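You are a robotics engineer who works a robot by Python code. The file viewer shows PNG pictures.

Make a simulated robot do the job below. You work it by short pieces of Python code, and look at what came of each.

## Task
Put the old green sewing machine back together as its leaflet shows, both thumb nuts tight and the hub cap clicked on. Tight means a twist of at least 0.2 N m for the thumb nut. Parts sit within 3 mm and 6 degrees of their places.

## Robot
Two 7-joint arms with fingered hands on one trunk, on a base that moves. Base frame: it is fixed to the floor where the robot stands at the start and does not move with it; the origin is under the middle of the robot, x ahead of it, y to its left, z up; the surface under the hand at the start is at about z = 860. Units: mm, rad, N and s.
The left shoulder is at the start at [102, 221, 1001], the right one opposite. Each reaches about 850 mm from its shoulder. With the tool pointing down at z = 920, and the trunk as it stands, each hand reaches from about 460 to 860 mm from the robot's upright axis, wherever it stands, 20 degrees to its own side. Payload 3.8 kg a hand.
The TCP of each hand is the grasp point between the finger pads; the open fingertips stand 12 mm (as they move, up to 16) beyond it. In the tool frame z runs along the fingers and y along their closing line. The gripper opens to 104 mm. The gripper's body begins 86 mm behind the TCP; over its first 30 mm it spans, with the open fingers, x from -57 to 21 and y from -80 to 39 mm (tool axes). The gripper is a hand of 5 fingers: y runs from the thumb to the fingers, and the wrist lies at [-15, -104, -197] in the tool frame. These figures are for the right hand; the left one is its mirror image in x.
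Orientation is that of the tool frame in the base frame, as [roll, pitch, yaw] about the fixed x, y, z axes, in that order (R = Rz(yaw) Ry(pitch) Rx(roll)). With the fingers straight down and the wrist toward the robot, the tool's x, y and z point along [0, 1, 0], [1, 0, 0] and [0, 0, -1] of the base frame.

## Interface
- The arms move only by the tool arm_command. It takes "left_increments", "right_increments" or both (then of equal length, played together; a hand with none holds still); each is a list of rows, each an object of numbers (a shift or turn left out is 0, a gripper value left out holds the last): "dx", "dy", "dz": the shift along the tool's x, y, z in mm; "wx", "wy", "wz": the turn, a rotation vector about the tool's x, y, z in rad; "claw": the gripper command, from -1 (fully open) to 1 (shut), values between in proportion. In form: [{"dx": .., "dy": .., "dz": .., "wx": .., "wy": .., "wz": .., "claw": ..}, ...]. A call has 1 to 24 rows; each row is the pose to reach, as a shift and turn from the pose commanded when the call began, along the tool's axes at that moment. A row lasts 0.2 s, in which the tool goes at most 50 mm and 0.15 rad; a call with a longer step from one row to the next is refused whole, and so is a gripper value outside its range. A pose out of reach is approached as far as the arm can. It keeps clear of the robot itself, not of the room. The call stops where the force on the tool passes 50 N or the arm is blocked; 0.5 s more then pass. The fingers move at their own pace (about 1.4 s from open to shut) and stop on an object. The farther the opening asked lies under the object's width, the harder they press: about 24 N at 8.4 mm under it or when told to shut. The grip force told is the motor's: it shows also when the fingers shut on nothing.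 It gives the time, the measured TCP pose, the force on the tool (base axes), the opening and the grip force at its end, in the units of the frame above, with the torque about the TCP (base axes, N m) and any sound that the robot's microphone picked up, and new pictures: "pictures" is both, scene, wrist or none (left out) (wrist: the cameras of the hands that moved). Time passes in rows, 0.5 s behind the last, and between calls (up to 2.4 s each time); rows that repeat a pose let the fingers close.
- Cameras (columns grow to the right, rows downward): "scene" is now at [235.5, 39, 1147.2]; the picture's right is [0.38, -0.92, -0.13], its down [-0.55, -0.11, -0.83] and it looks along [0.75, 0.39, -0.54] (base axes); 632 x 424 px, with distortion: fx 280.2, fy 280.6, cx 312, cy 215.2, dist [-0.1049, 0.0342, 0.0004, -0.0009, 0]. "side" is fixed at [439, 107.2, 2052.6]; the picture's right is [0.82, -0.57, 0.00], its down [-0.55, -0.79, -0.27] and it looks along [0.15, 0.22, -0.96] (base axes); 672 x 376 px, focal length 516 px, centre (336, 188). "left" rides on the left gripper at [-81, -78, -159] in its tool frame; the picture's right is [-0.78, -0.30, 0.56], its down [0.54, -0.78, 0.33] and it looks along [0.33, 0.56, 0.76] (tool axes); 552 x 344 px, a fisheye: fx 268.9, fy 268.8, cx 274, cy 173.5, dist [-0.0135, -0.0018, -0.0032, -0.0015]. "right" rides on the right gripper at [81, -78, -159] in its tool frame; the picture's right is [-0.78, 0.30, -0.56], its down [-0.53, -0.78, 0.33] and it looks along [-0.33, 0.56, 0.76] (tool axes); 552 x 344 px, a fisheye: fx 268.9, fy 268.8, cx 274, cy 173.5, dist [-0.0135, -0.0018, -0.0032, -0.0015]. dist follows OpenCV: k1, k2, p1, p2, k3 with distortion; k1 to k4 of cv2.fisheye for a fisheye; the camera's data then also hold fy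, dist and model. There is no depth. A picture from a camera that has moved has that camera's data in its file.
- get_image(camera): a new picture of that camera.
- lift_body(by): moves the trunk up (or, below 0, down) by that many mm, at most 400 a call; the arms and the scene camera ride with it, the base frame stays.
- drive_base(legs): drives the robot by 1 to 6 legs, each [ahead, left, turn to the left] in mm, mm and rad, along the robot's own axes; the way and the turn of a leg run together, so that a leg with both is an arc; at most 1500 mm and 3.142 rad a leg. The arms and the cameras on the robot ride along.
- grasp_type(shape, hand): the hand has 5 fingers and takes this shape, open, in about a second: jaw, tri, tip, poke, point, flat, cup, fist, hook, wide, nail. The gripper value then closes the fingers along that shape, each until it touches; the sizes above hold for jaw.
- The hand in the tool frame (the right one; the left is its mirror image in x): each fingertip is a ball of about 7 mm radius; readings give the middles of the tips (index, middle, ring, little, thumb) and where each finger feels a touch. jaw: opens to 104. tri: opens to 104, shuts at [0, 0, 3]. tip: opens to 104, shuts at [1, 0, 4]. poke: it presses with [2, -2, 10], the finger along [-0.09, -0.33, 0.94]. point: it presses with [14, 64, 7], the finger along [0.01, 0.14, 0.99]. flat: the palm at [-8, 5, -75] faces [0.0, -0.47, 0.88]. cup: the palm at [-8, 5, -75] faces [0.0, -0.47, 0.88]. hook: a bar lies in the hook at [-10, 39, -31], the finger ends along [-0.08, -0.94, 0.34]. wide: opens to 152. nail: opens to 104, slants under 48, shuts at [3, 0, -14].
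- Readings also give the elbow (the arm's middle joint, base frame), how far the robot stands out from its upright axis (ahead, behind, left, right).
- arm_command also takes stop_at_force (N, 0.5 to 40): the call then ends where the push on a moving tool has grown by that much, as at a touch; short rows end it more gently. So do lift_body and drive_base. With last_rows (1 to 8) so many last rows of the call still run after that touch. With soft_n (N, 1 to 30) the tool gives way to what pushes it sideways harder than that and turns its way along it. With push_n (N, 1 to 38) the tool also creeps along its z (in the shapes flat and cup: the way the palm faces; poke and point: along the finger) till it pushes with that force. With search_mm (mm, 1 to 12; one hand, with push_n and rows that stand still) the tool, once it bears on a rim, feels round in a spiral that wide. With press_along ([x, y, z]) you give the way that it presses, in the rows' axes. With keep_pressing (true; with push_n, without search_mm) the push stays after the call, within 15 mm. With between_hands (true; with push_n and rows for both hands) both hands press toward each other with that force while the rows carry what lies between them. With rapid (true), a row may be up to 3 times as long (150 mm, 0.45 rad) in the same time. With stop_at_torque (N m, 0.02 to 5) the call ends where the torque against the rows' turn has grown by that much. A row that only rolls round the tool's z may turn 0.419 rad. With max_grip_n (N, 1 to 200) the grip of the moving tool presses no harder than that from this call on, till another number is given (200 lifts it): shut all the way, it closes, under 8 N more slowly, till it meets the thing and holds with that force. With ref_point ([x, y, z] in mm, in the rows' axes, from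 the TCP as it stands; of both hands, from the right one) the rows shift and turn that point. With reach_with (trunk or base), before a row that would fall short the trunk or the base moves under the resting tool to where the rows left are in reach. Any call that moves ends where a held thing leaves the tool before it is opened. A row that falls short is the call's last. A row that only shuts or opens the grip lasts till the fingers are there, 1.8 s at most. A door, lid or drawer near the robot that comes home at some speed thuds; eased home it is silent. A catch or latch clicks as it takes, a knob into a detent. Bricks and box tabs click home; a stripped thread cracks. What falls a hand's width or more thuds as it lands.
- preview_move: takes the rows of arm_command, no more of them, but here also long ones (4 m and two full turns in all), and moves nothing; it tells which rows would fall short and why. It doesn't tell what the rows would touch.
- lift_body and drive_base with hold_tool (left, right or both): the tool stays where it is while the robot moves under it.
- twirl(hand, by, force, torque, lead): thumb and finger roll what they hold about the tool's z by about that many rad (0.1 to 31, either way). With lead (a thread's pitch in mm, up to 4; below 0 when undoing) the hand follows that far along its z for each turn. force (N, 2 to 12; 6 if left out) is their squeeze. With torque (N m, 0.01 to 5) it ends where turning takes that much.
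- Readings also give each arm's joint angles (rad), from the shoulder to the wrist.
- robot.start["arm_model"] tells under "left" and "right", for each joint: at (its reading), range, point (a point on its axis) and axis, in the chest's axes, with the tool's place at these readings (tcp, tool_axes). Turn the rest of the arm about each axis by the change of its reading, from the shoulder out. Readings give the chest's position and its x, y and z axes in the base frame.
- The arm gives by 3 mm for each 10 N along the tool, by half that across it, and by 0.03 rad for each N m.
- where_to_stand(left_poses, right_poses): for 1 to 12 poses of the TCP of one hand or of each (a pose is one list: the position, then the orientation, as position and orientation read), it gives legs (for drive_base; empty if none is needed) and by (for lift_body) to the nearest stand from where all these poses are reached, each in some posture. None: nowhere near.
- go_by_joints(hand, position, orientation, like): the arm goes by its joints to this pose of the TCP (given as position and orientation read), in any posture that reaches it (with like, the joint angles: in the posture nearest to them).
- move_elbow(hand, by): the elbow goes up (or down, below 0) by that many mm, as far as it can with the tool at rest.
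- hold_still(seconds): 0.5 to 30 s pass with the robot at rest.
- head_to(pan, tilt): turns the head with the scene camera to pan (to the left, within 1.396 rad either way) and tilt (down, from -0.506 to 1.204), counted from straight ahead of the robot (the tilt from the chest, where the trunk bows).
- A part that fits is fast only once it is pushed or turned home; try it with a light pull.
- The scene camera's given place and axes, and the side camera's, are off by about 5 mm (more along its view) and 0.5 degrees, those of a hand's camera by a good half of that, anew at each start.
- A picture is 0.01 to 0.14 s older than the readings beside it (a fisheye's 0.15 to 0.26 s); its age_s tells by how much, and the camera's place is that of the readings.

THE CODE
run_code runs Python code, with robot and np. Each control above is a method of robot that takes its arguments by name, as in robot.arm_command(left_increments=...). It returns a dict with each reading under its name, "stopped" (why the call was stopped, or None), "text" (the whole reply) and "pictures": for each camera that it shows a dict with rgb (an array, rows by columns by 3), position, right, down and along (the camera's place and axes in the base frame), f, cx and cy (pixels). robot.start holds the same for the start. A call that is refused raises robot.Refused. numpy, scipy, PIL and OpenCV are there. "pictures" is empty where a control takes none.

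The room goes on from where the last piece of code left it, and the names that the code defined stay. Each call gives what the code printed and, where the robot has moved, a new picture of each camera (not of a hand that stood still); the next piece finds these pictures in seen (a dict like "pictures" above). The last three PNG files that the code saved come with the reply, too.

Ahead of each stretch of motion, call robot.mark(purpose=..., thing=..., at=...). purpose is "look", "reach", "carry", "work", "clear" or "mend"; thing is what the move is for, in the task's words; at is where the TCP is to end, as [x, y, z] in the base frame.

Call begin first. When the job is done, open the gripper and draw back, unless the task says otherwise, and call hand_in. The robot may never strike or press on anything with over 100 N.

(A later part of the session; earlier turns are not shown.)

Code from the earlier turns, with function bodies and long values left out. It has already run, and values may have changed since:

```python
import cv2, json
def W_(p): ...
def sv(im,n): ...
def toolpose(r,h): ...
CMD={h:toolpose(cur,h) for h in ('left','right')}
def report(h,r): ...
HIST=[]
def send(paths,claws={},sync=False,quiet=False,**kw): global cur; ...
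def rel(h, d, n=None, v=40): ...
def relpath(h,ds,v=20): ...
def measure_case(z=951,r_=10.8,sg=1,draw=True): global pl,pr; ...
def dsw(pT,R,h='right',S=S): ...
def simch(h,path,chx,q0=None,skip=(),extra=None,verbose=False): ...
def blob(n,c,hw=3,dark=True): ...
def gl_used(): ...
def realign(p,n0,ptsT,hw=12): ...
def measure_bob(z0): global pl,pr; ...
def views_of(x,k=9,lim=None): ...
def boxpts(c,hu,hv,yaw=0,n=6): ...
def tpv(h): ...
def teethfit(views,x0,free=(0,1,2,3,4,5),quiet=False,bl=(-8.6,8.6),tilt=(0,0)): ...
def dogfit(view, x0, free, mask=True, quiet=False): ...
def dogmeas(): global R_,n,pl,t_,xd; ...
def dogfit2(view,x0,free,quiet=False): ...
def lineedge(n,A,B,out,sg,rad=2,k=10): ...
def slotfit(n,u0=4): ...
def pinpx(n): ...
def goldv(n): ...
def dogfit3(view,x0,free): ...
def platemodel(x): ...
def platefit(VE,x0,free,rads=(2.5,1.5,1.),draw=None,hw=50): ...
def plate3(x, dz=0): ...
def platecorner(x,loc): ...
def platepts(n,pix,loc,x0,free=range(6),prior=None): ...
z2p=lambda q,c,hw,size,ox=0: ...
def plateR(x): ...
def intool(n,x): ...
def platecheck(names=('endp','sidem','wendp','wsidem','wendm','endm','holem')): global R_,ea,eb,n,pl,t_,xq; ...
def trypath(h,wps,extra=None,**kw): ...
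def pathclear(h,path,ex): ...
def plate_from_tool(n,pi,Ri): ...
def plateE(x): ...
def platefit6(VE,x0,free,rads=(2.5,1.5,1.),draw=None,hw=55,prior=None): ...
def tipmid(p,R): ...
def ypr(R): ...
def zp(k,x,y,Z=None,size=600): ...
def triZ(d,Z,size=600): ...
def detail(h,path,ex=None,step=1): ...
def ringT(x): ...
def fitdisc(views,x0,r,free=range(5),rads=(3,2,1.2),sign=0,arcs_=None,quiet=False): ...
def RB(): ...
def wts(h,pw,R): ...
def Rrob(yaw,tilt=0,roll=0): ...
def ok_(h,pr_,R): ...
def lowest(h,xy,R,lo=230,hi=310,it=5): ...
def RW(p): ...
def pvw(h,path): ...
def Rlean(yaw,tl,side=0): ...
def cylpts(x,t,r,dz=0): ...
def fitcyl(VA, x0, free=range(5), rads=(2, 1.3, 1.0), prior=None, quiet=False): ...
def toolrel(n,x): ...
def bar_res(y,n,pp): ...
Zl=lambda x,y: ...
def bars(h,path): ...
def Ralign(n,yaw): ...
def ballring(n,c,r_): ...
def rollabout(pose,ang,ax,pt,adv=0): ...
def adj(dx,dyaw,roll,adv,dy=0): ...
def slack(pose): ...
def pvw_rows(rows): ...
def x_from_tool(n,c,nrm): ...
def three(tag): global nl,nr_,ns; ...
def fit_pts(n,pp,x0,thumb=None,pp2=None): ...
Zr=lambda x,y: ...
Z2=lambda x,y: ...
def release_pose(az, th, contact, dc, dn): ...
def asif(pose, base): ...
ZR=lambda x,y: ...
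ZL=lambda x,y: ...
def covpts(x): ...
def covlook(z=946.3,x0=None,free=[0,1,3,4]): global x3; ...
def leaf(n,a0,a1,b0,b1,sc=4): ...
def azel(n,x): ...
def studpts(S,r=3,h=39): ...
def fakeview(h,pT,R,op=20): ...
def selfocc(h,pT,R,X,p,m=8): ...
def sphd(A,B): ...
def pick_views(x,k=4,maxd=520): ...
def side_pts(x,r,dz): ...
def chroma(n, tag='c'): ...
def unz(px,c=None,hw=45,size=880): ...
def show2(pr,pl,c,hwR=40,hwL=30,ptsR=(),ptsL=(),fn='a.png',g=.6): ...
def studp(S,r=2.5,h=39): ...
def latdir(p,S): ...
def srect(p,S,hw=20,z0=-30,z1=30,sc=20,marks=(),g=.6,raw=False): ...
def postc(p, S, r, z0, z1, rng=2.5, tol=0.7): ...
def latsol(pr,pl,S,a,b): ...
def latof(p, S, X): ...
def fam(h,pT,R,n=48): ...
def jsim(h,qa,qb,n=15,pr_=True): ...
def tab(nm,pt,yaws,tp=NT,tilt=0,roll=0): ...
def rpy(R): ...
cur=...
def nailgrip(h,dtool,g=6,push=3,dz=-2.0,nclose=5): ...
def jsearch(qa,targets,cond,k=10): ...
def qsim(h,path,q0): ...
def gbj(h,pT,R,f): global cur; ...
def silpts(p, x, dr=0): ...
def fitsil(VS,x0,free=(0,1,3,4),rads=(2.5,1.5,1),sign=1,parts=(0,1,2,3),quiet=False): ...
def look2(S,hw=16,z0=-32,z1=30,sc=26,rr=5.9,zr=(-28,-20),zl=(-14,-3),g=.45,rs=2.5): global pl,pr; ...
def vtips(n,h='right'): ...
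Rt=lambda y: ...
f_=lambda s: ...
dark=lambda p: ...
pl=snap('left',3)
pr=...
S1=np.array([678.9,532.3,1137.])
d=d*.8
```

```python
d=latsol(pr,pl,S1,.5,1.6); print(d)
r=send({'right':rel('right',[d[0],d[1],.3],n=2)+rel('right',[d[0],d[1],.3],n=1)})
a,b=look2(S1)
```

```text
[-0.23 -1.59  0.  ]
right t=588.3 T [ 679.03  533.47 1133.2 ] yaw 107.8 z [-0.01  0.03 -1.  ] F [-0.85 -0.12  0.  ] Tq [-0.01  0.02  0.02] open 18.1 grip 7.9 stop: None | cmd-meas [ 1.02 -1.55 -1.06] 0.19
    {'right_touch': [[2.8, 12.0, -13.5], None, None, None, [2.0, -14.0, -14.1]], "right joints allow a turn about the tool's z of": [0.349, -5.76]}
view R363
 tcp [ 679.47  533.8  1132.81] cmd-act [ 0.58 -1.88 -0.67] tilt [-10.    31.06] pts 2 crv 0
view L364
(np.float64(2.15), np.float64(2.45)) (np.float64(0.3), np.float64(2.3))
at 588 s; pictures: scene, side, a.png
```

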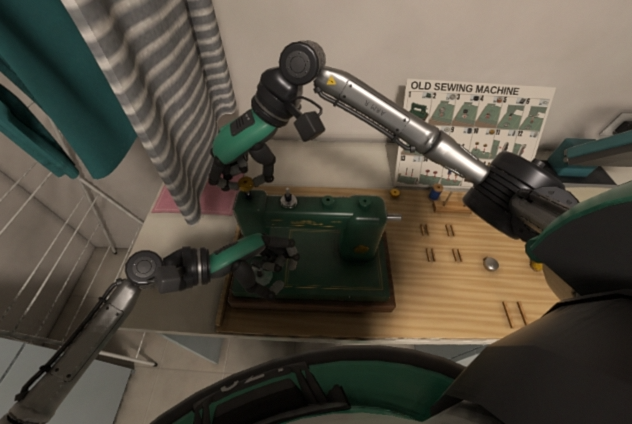

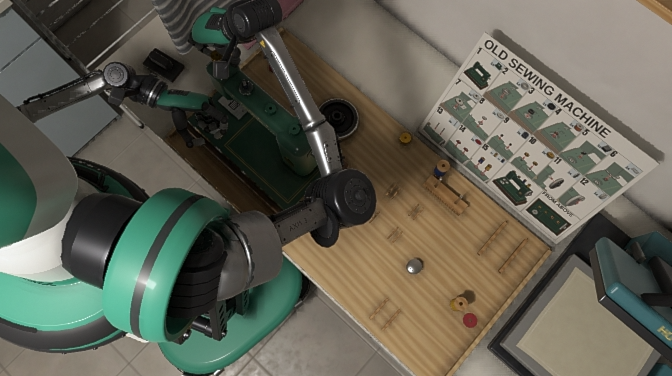

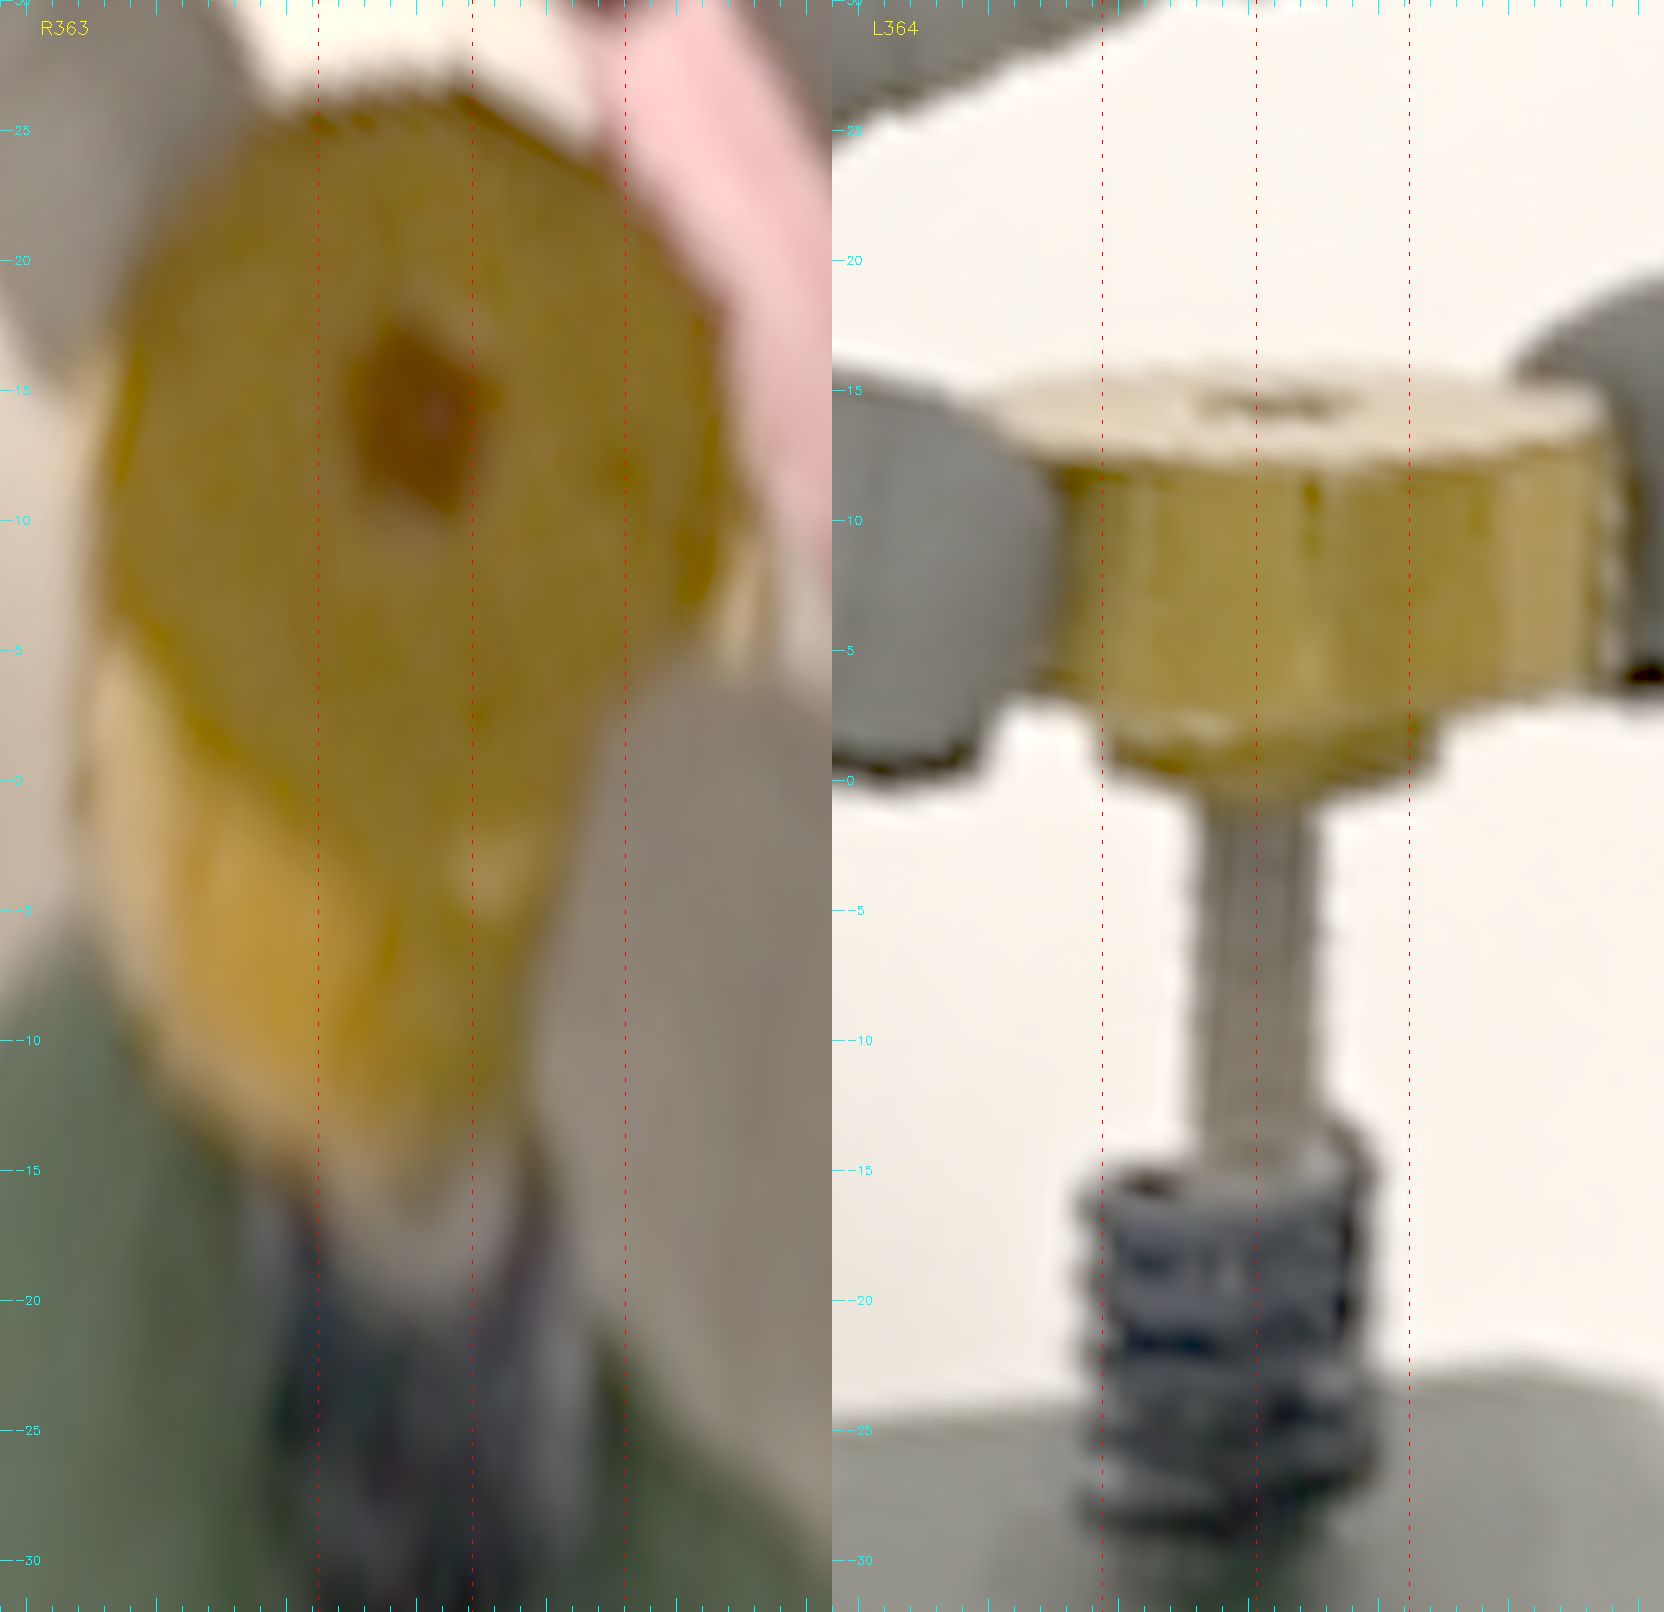

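```python
p,R=CMD['right']
r=send({'right':[(p+W_([0,.1*min(i+1,2),-1.5*(i+1)]),R) for i in range(10)]},stop_at_force=2.5)
print(r['text'][:300])
a,b=look2(S1)
```

```text
right t=590.8 T [ 681.04  533.73 1121.6 ] yaw 107.8 z [-0.01  0.03 -1.  ] F [-0.16  0.65 -0.4 ] Tq [-0.01  0.   -0.02] open 18.7 grip 8.0 stop: stopped in row 10 (right hand): the force on the tool changed by as much as was asked; the commanded pose now lies on the row's line, as far along as the tool got | cmd-meas [-0.99 -1.61 -4.46] 0.22
    {'right_touch': [[2.2, 12.2, -12.9], None, None, None, [0.9, -12.8, -15.0]], "right joints allow a turn about the tool's z of": [0.698, -5.76], 'stopped in row 10 (right hand)': "the force on the tool changed by as much as was asked; the commanded pose now lies on the row's line, as far along as the tool got"}
clock: 590.8
left_position: [442.1, 562.3, 1042.6]
left_orientation: [2.748, 0.874, 0.977]
left_wrist_force: [0.5, 0.8, 0.2]
left_torque: [-0.01, 0.03, 0.01]
left_opening: 23.1
left_finger_force: 0.0
left_shape: nail
left_fingertips: [[-2.4, 19.4, -13.1], [7.5, -4.1, -47.6], [24.7, -7.1, -55.1], [36
view R365
 tcp [ 679.77  533.78 1121.79] cmd-act [ 1.26 -0.06 -0.19] tilt [-11.35  31.52] pts 2 crv 0
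view L366
(np.float64(1.85), np.float64(3.55)) (np.float64(0.25), np.float64(2.6))
at 591 s; pictures: scene, right, side, a.png
```

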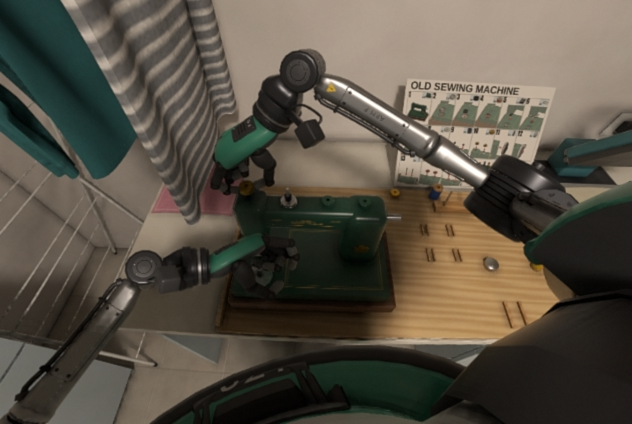

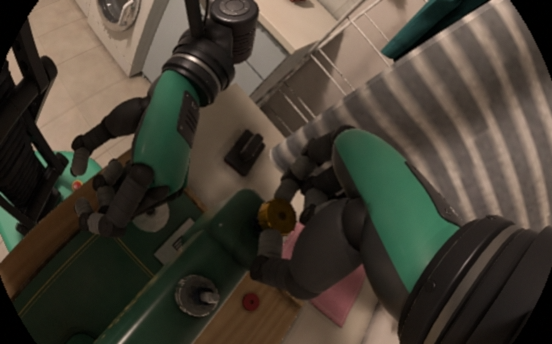

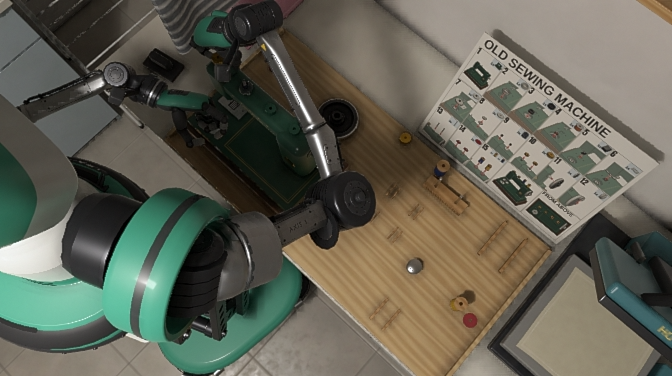

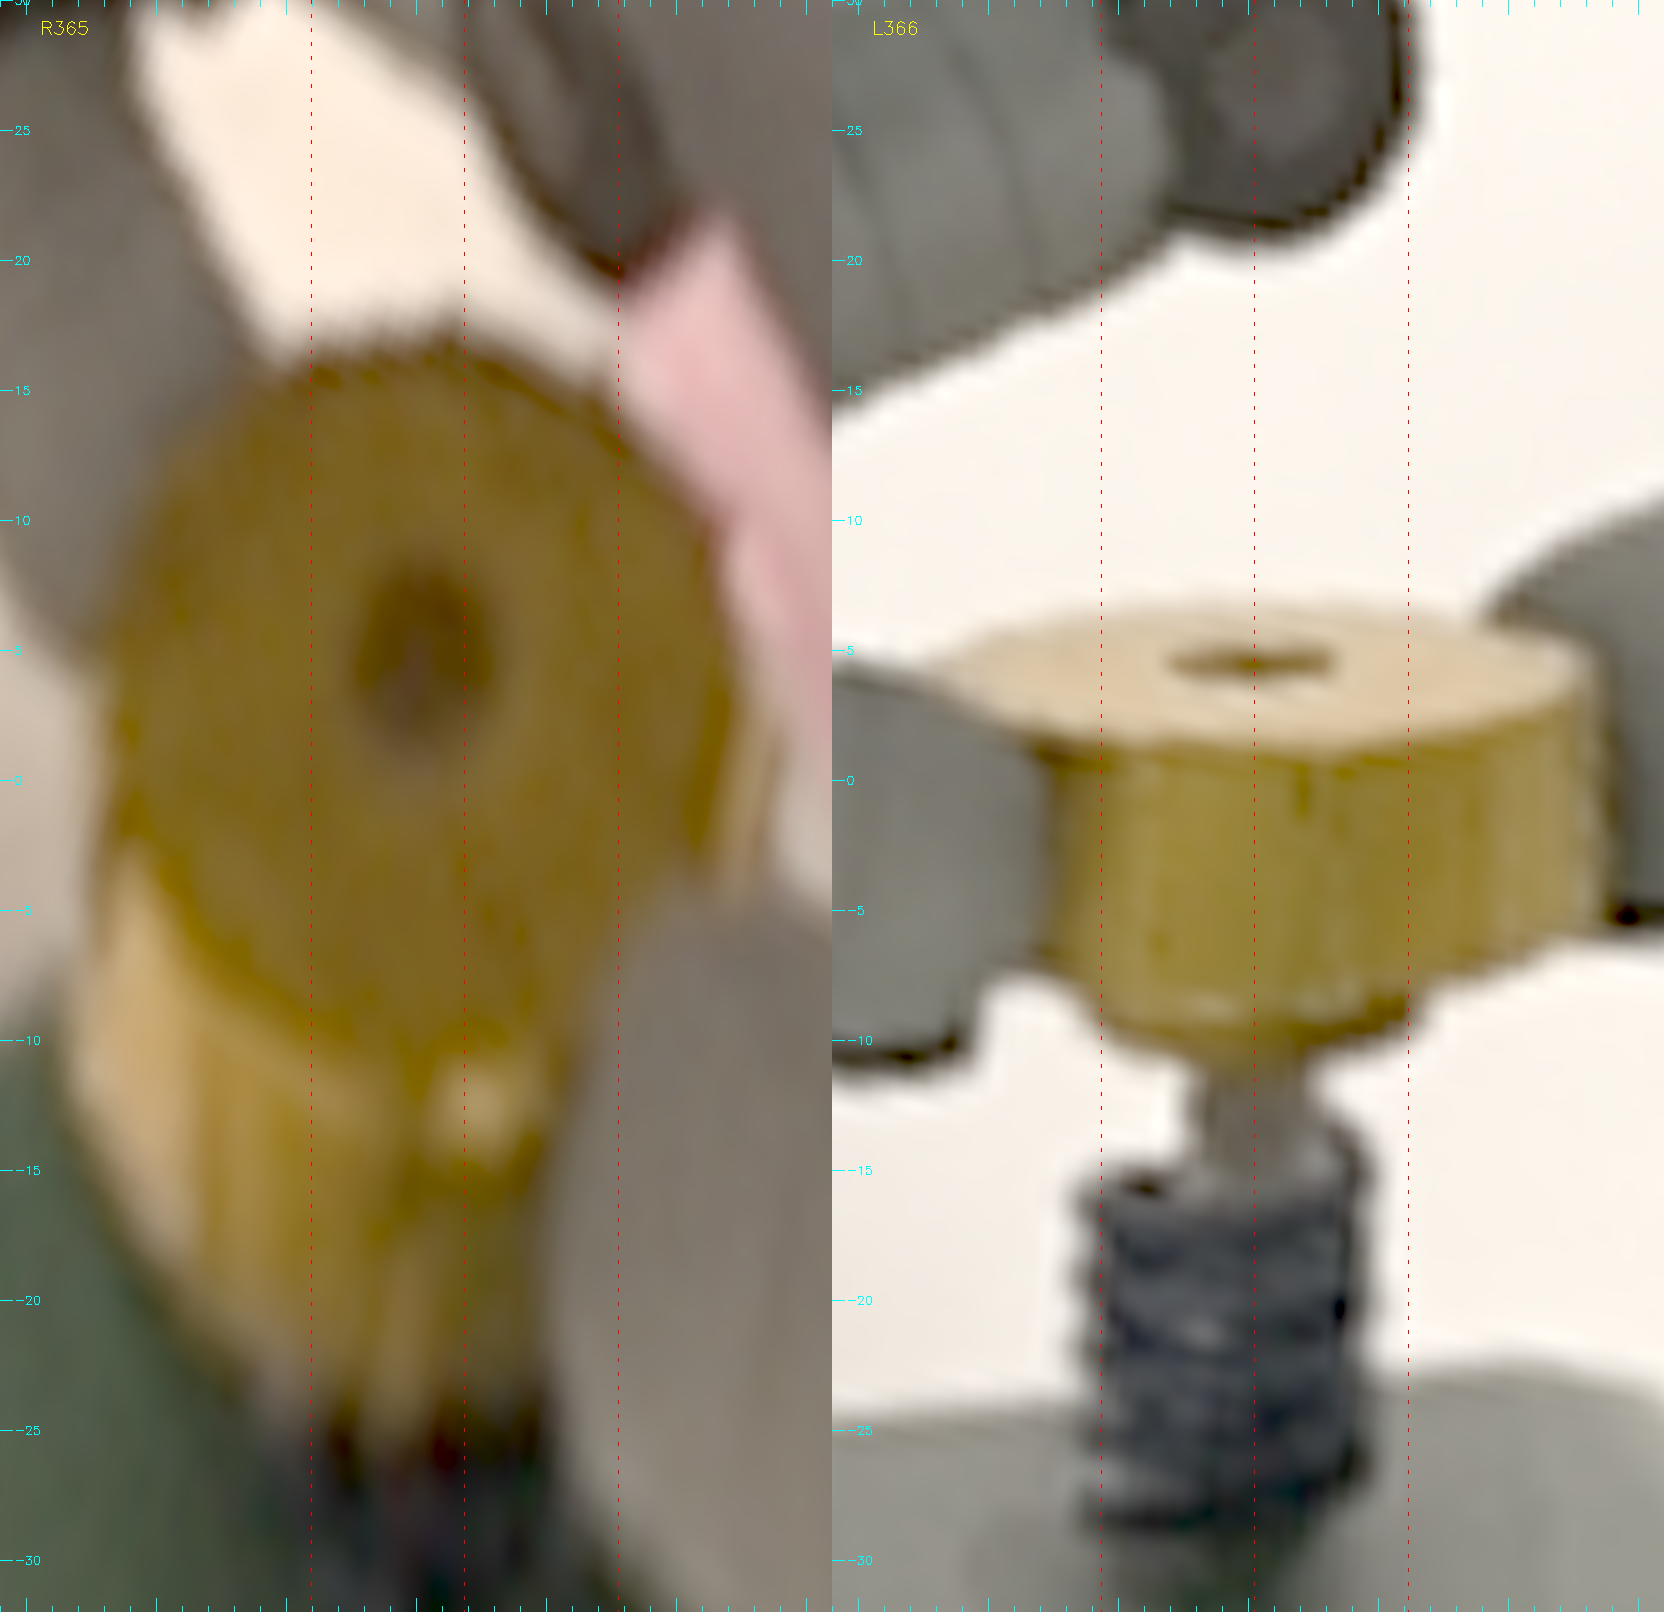

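```python
robot.mark(purpose='work',thing='thumb nut',at=[float(x) for x in W_([680,533.7,1118])])
r=robot.twirl(hand='right',by=6.28,force=6,torque=0.1,lead=1.0); cur=r; HIST.append(r); CMD['right']=toolpose(r,'right')
print(r['text'])
report('right',r)
a,b=look2(S1)
```

```text
clock: 617.1
left_position: [442.0, 562.3, 1042.6]
left_orientation: [2.748, 0.874, 0.977]
left_wrist_force: [0.4, -0.3, 0.8]
left_torque: [-0.02, 0.01, 0.0]
left_opening: 23.1
left_finger_force: 0.0
left_shape: nail
left_fingertips: [[-2.4, 19.4, -13.1], [7.5, -4.1, -47.6], [24.7, -7.1, -55.1], [36.5, -8.1, -63.0], [-2.0, -18.6, -15.3]]
left_joint angles: [0.176, 0.586, -0.74, 1.908, 1.651, -0.904, -0.286]
left_elbow: [37.3, 799.2, 1132.2]
right_position: [544.5, 670.2, 1121.9]
right_orientation: [3.108, 0.0, -2.607]
right_wrist_force: [-0.2, -0.7, 0.0]
right_torque: [-0.01, -0.01, 0.0]
right_opening: 25.5
right_finger_force: 0.0
right_shape: nail
right_fingertips: [[8.8, 19.7, -13.5], [-7.6, -2.5, -51.2], [-24.0, -6.0, -59.0], [-36.5, -6.1, -65.3], [-5.3, -20.4, -14.5]]
right_joint angles: [0.764, 0.586, -0.775, 1.845, -1.785, 1.382, 2.56]
right_elbow: [562.9, 273.8, 1208.7]
trunk travel left (down, up): [-449.0, 7.0]
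robot x, y, heading: [185.2, 458.4, 0.619]
stands out: [478.0, 358.0, 443.0, 443.0]
chest position: [163.1, 440.4, 1378.6]
chest axes: [[0.8174, 0.5761, -0.0005], [-0.5761, 0.8174, 0.0001], [0.0005, 0.0002, 1.0]]
head pan, tilt: [-0.351, 0.948]
fingers rolled: 6.266
strokes: 13
right t=617.1 T [ 679.5   532.85 1121.9 ] yaw 107.8 z [-0.01  0.03 -1.  ] F [-0.35 -0.64  0.  ] Tq [-0.01 -0.01  0.  ] open 25.5 grip 0.0 stop: None | cmd-meas [0. 0. 0.] 0.0
    {'fingers rolled': 6.266, 'strokes': 13}
view R367
 tcp [ 679.44  533.12 1121.68] cmd-act [ 0.06 -0.27  0.22] tilt [-10.56  32.03] pts 2 crv 0
view L368
(np.float64(0.65), np.float64(2.2)) (np.float64(1.25), np.float64(3.0))
at 617 s; pictures: scene, right, side, a.png
```

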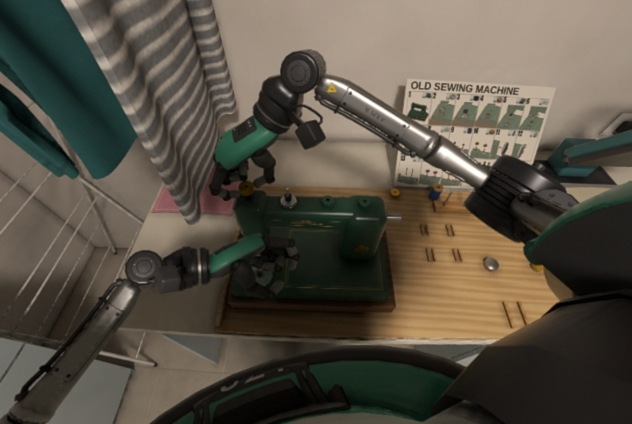

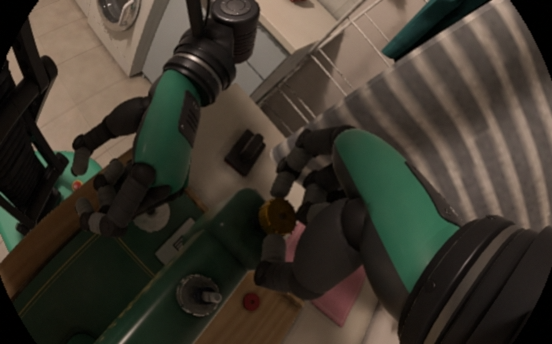

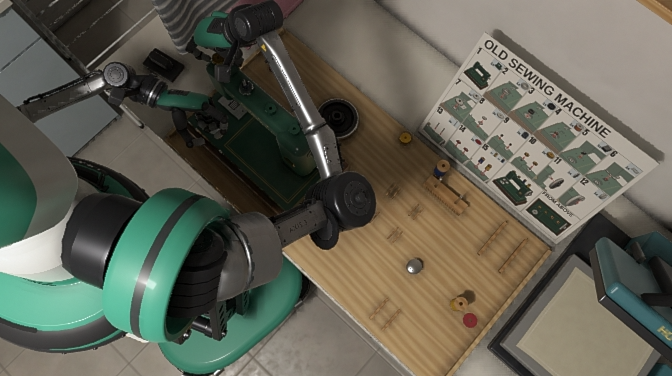

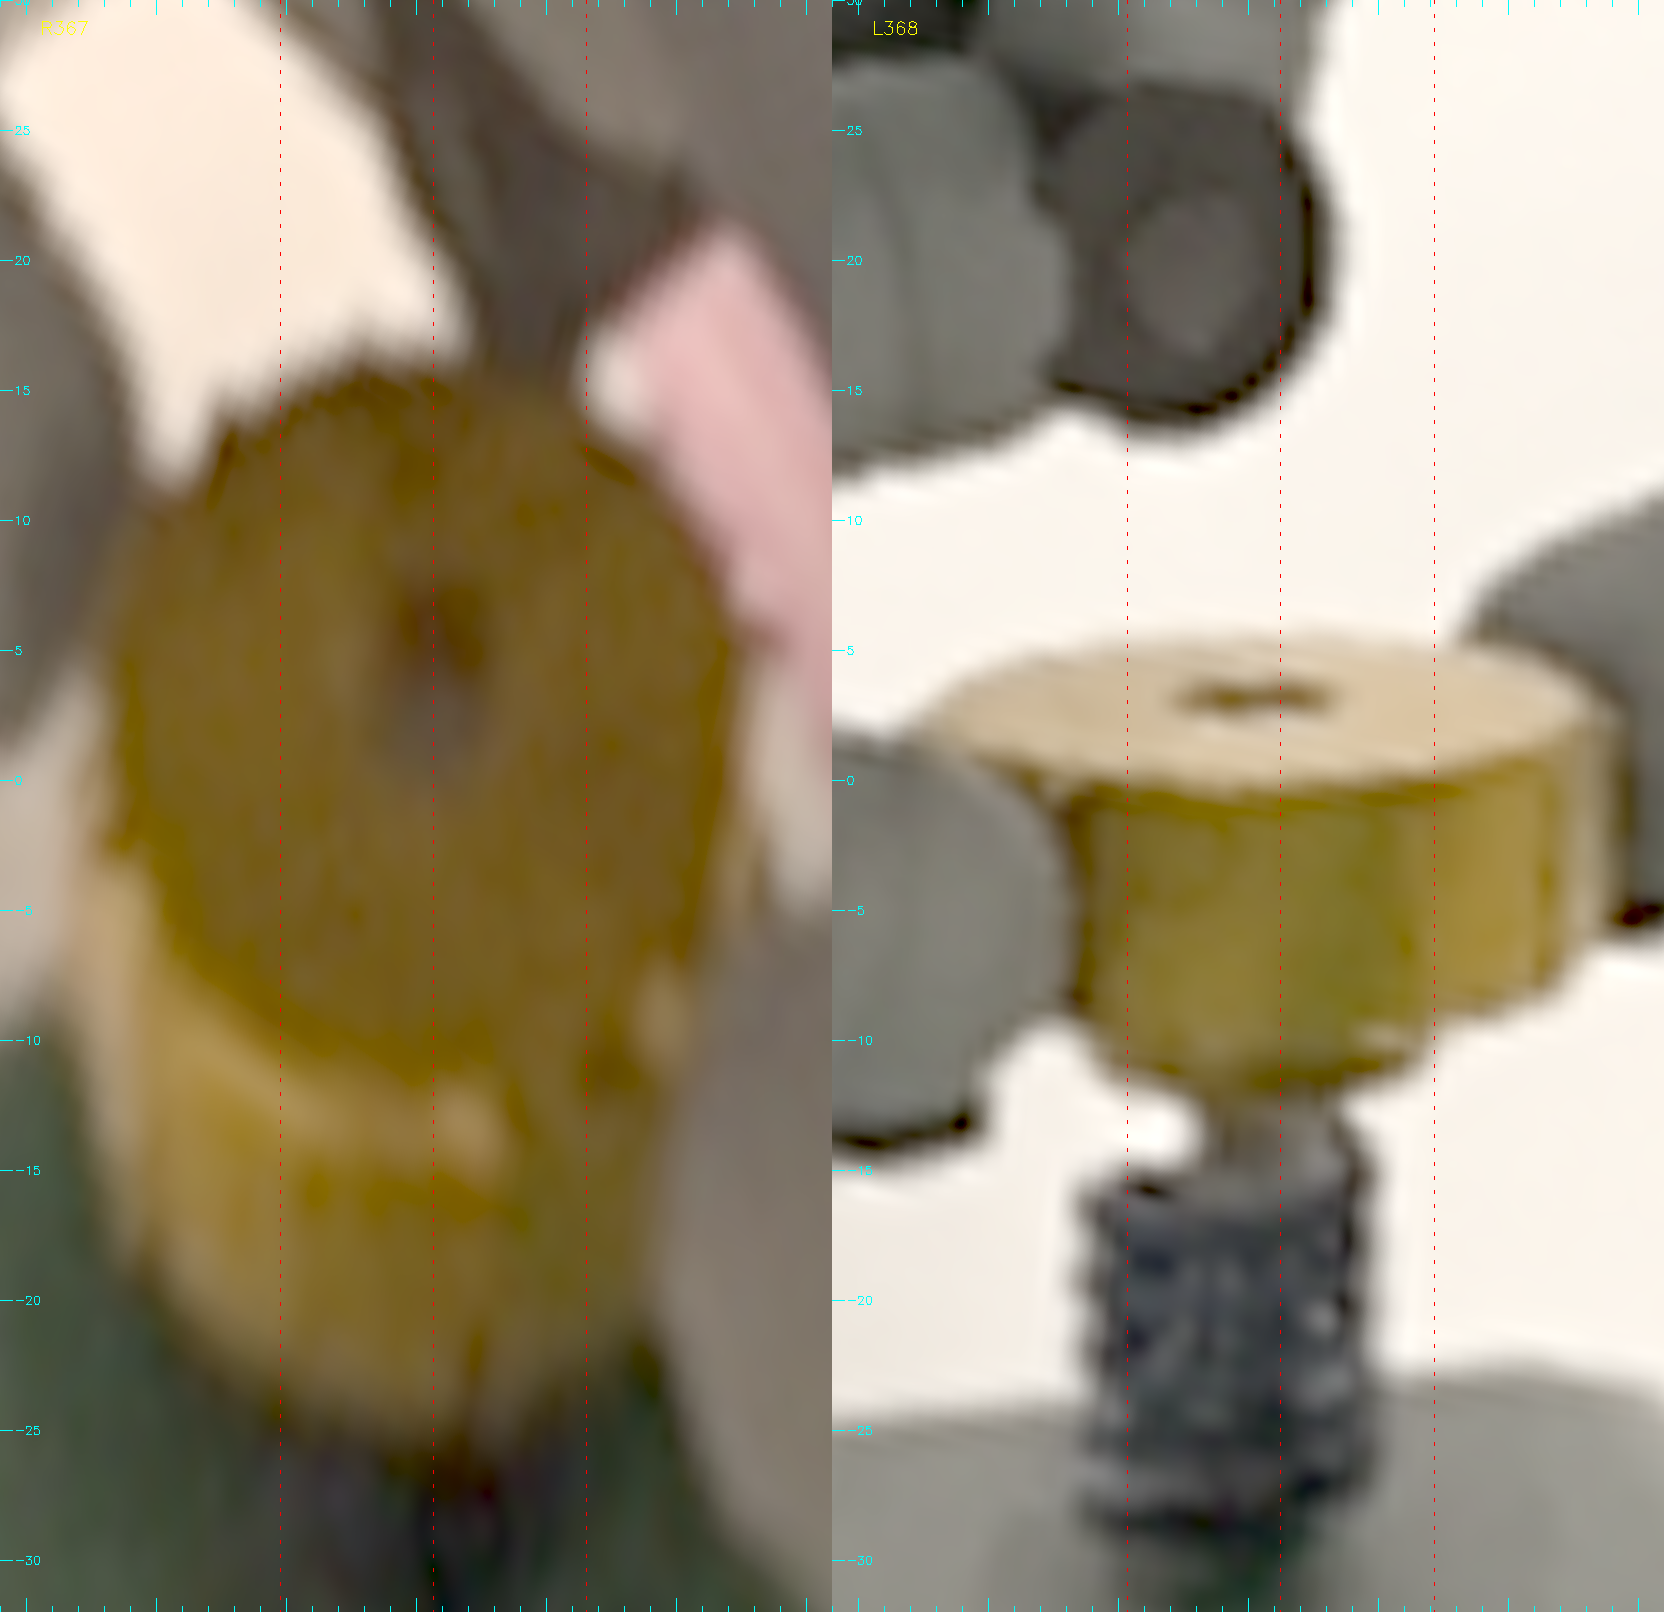

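```python
r=send({'right':rel('right',[0,0,-1.0],n=1)},max_grip_n=200)
r=robot.twirl(hand='right',by=14,force=8,torque=0.3,lead=1.3); cur=r; HIST.append(r); CMD['right']=toolpose(r,'right')
print(r['text'][r['text'].find('right_position'):])
report('right',r)
a,b=look2(S1)
```

```text
right t=617.7 T [ 679.65  532.61 1121.  ] yaw 107.8 z [-0.01  0.03 -1.  ] F [-0.09 -0.39  0.2 ] Tq [ 0.01 -0.    0.01] open 29.5 grip 0.1 stop: None | cmd-meas [-0.15  0.24 -0.1 ] 0.11
    {"right joints allow a turn about the tool's z of": [0.698, -5.76]}
right_position: [543.8, 669.6, 1117.0]
right_orientation: [3.108, 0.0, -2.607]
right_wrist_force: [0.3, -0.2, 1.2]
right_mean force: [-0.15, 0.12, 0.11]
right_torque: [-0.02, -0.01, 0.01]
right_opening: 28.6
right_finger_force: 0.1
right_shape: nail
right_fingertips: [[7.7, 22.3, -13.7], [-8.2, -3.2, -51.4], [-25.2, -5.9, -59.7], [-36.1, -7.2, -64.7], [-2.9, -21.3, -14.5]]
right_joint angles: [0.757, 0.586, -0.778, 1.843, -1.791, 1.375, 2.557]
right_elbow: [558.9, 276.3, 1207.5]
trunk travel left (down, up): [-449.0, 7.0]
robot x, y, heading: [185.2, 458.4, 0.619]
stands out: [478.0, 358.0, 443.0, 443.0]
chest position: [163.1, 440.4, 1378.6]
chest axes: [[0.8173, 0.5762, -0.0005], [-0.5762, 0.8173, 0.0001], [0.0005, 0.0002, 1.0]]
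head pan, tilt: [-0.351, 0.948]
fingers rolled: 13.963
strokes: 22
right t=663.8 T [ 678.69  532.42 1117.  ] yaw 107.8 z [-0.01  0.03 -1.  ] F [ 0.25 -0.26  1.2 ] Tq [-0.02 -0.01  0.01] open 28.6 grip 0.1 stop: None | cmd-meas [0. 0. 0.] 0.0
    {'left_mean force': [-0.24, 0.09, -0.04], 'right_mean force': [-0.15, 0.12, 0.11], 'fingers rolled': 13.963, 'strokes': 22}
view R369
 tcp [ 678.31  533.16 1117.38] cmd-act [ 0.38 -0.75 -0.38] tilt [-9.99 32.02] pts 2 crv 0
view L370
(np.float64(-0.55), np.float64(3.25)) (np.float64(1.95), np.float64(2.05))
at 664 s; pictures: scene, right, side, a.png
```

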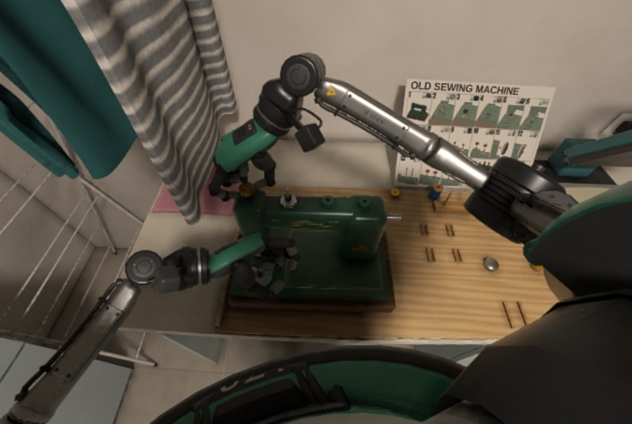

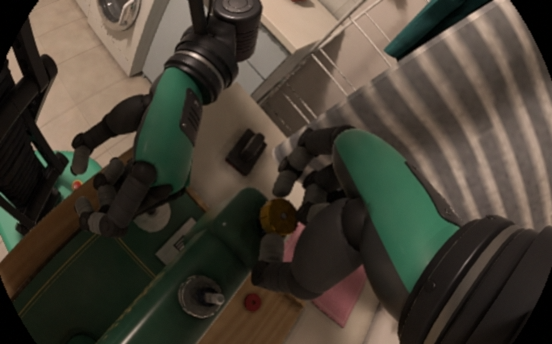

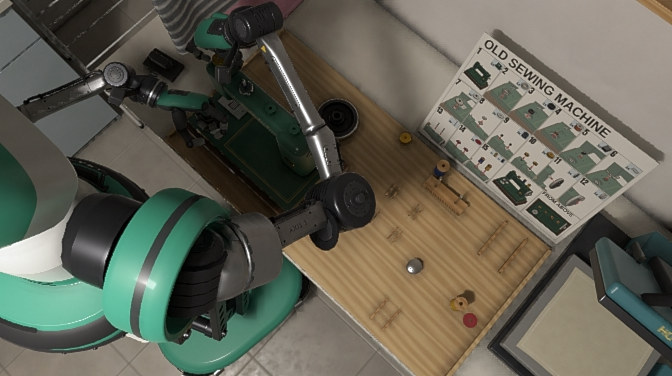

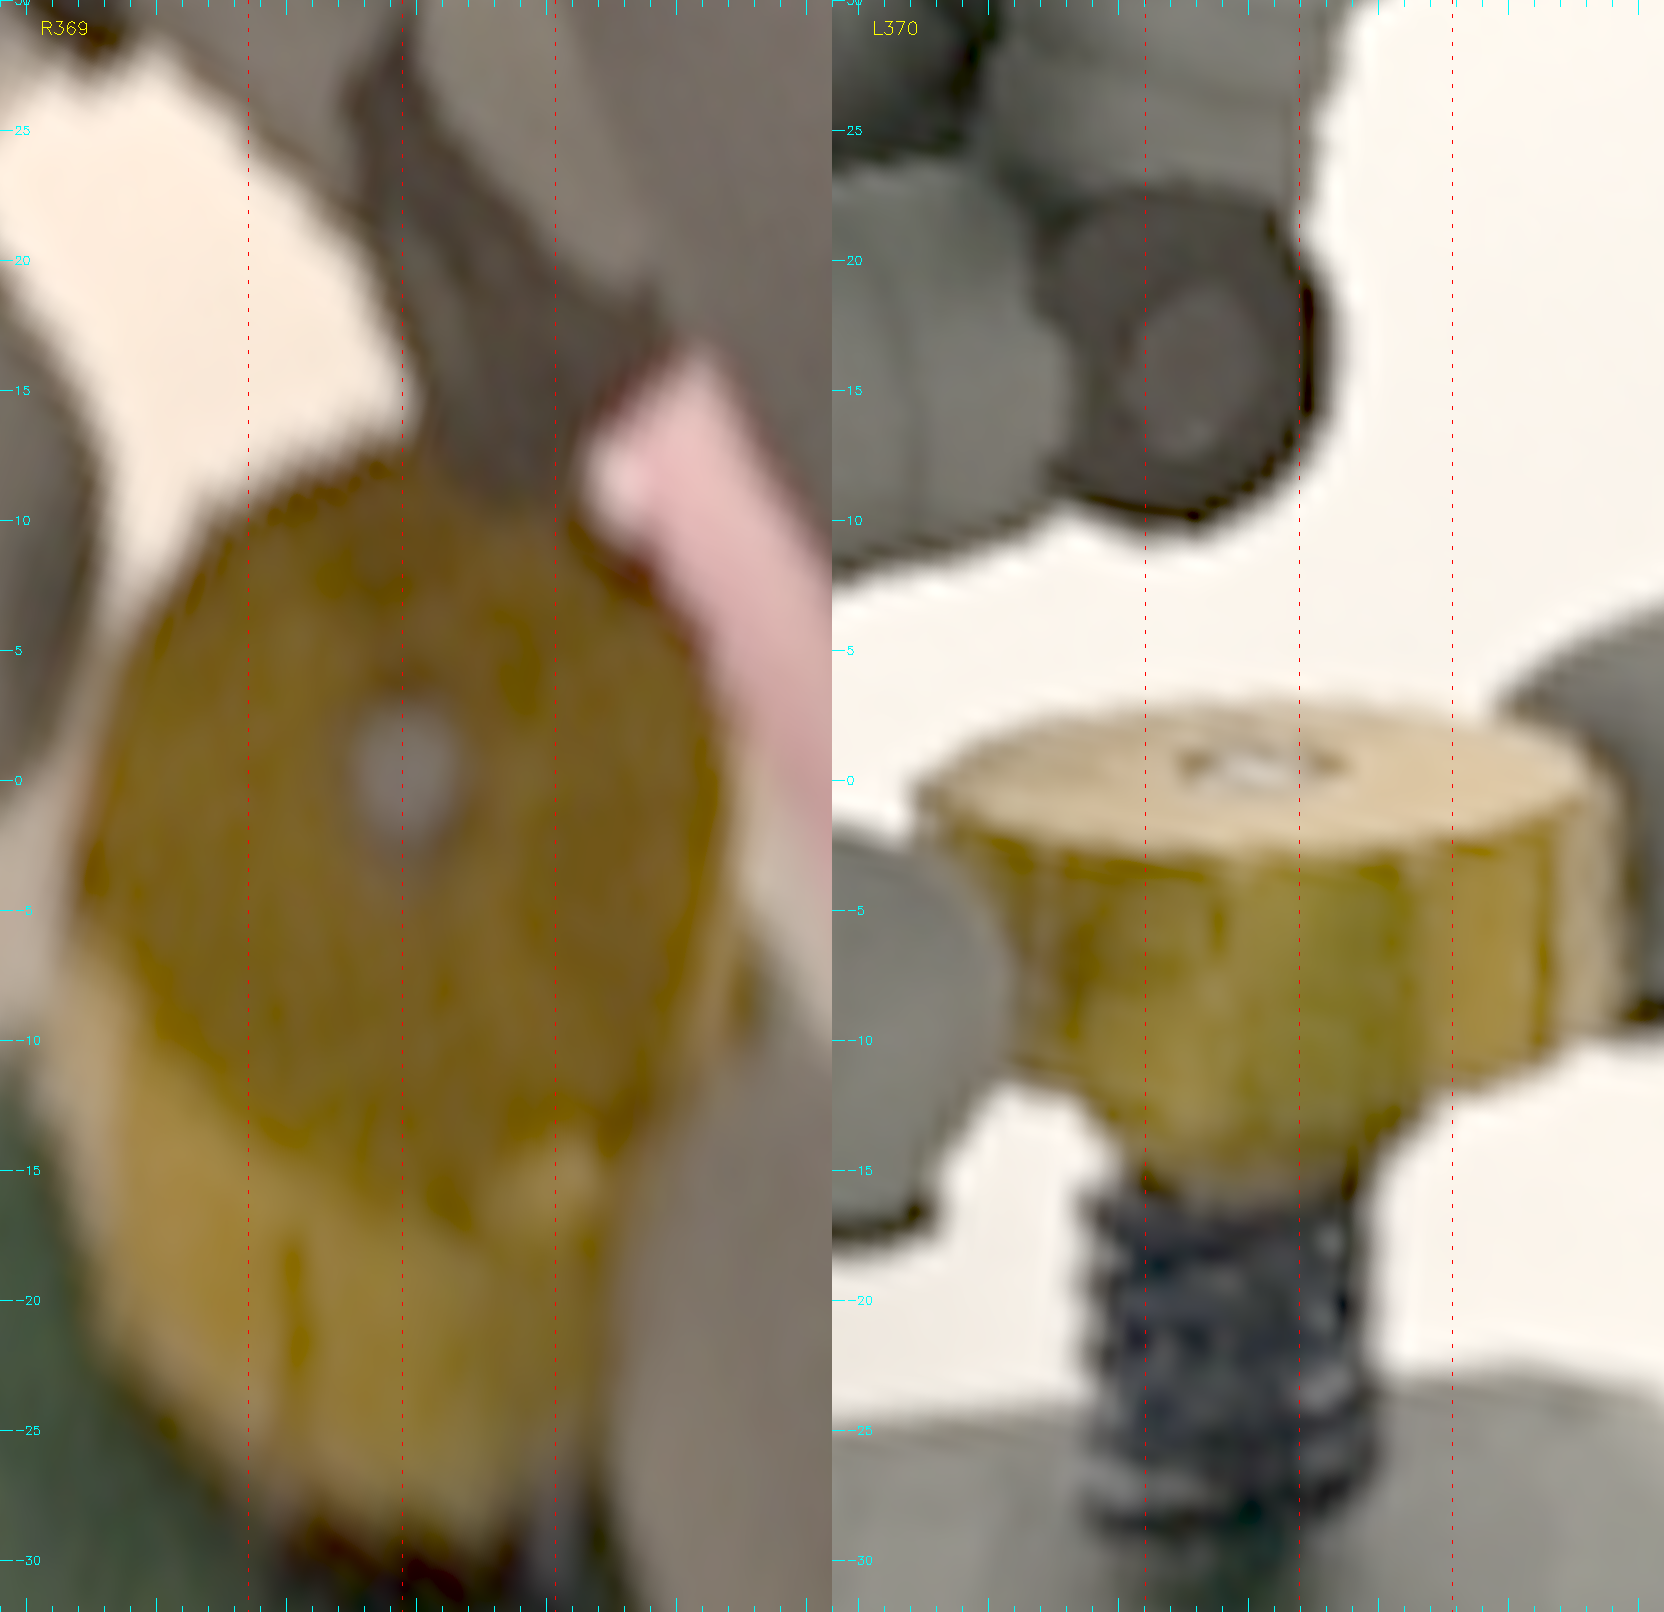

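```python
r=robot.twirl(hand='right',by=12,force=8,torque=0.3,lead=1.0); cur=r; HIST.append(r); CMD['right']=toolpose(r,'right')
print(r['text'][r['text'].find('right_position'):])
report('right',r)
a,b=look2(S1)
```

```text
right_position: [550.6, 660.2, 1116.4]
right_orientation: [-3.128, 0.03, -0.687]
right_wrist_force: [5.2, -1.8, -0.4]
right_mean force: [4.4, -1.81, 0.01]
right_torque: [0.05, 0.07, -0.02]
right_opening: 0.0
right_finger_force: 9.3
right_shape: nail
right_fingertips: [[5.3, 1.0, -16.3], [-8.0, -2.7, -58.8], [-24.7, -4.8, -66.0], [-37.1, -5.1, -70.2], [4.3, -11.1, -16.2]]
right_touch: [-, -, -, -, [2.2, -6.9, -15.5]]
right_joint angles: [1.452, 0.23, -1.583, 1.19, -1.222, 1.953, 0.756]
right_elbow: [581.8, 416.7, 1343.4]
trunk travel left (down, up): [-449.0, 7.0]
robot x, y, heading: [185.3, 458.4, 0.619]
stands out: [571.0, 358.0, 442.0, 363.0]
chest position: [164.9, 440.0, 1379.7]
chest axes: [[0.8174, 0.5761, -0.0011], [-0.5761, 0.8174, 0.0007], [0.0013, 0.0, 1.0]]
head pan, tilt: [-0.351, 0.948]
fingers rolled: 4.538
strokes: 7
stopped: the grip shut on nothing
right t=702.0 T [ 683.23  521.74 1116.4 ] yaw -142.2 z [-0.01  0.03 -1.  ] F [ 4.67 -2.91 -0.4 ] Tq [ 0.06  0.06 -0.02] open 0.0 grip 9.3 stop: the grip shut on nothing | cmd-meas [0. 0. 0.] 0.0
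    {'left_mean force': [-0.16, 0.04, -0.03], 'right_mean force': [4.4, -1.81, 0.01], 'right_touch': [None, None, None, None, [2.2, -6.9, -15.5]], 'fingers rolled': 4.538, 'strokes': 7}
view R371
 tcp [ 683.22  521.8  1116.01] cmd-act [ 0.02 -0.06  0.39] tilt [-8.26 31.48] pts 4 crv 0
view L372
(np.float64(1.95), np.float64(3.3)) (np.float64(0.95), np.float64(3.15))
at 702 s; pictures: scene, right, side, a.png
```

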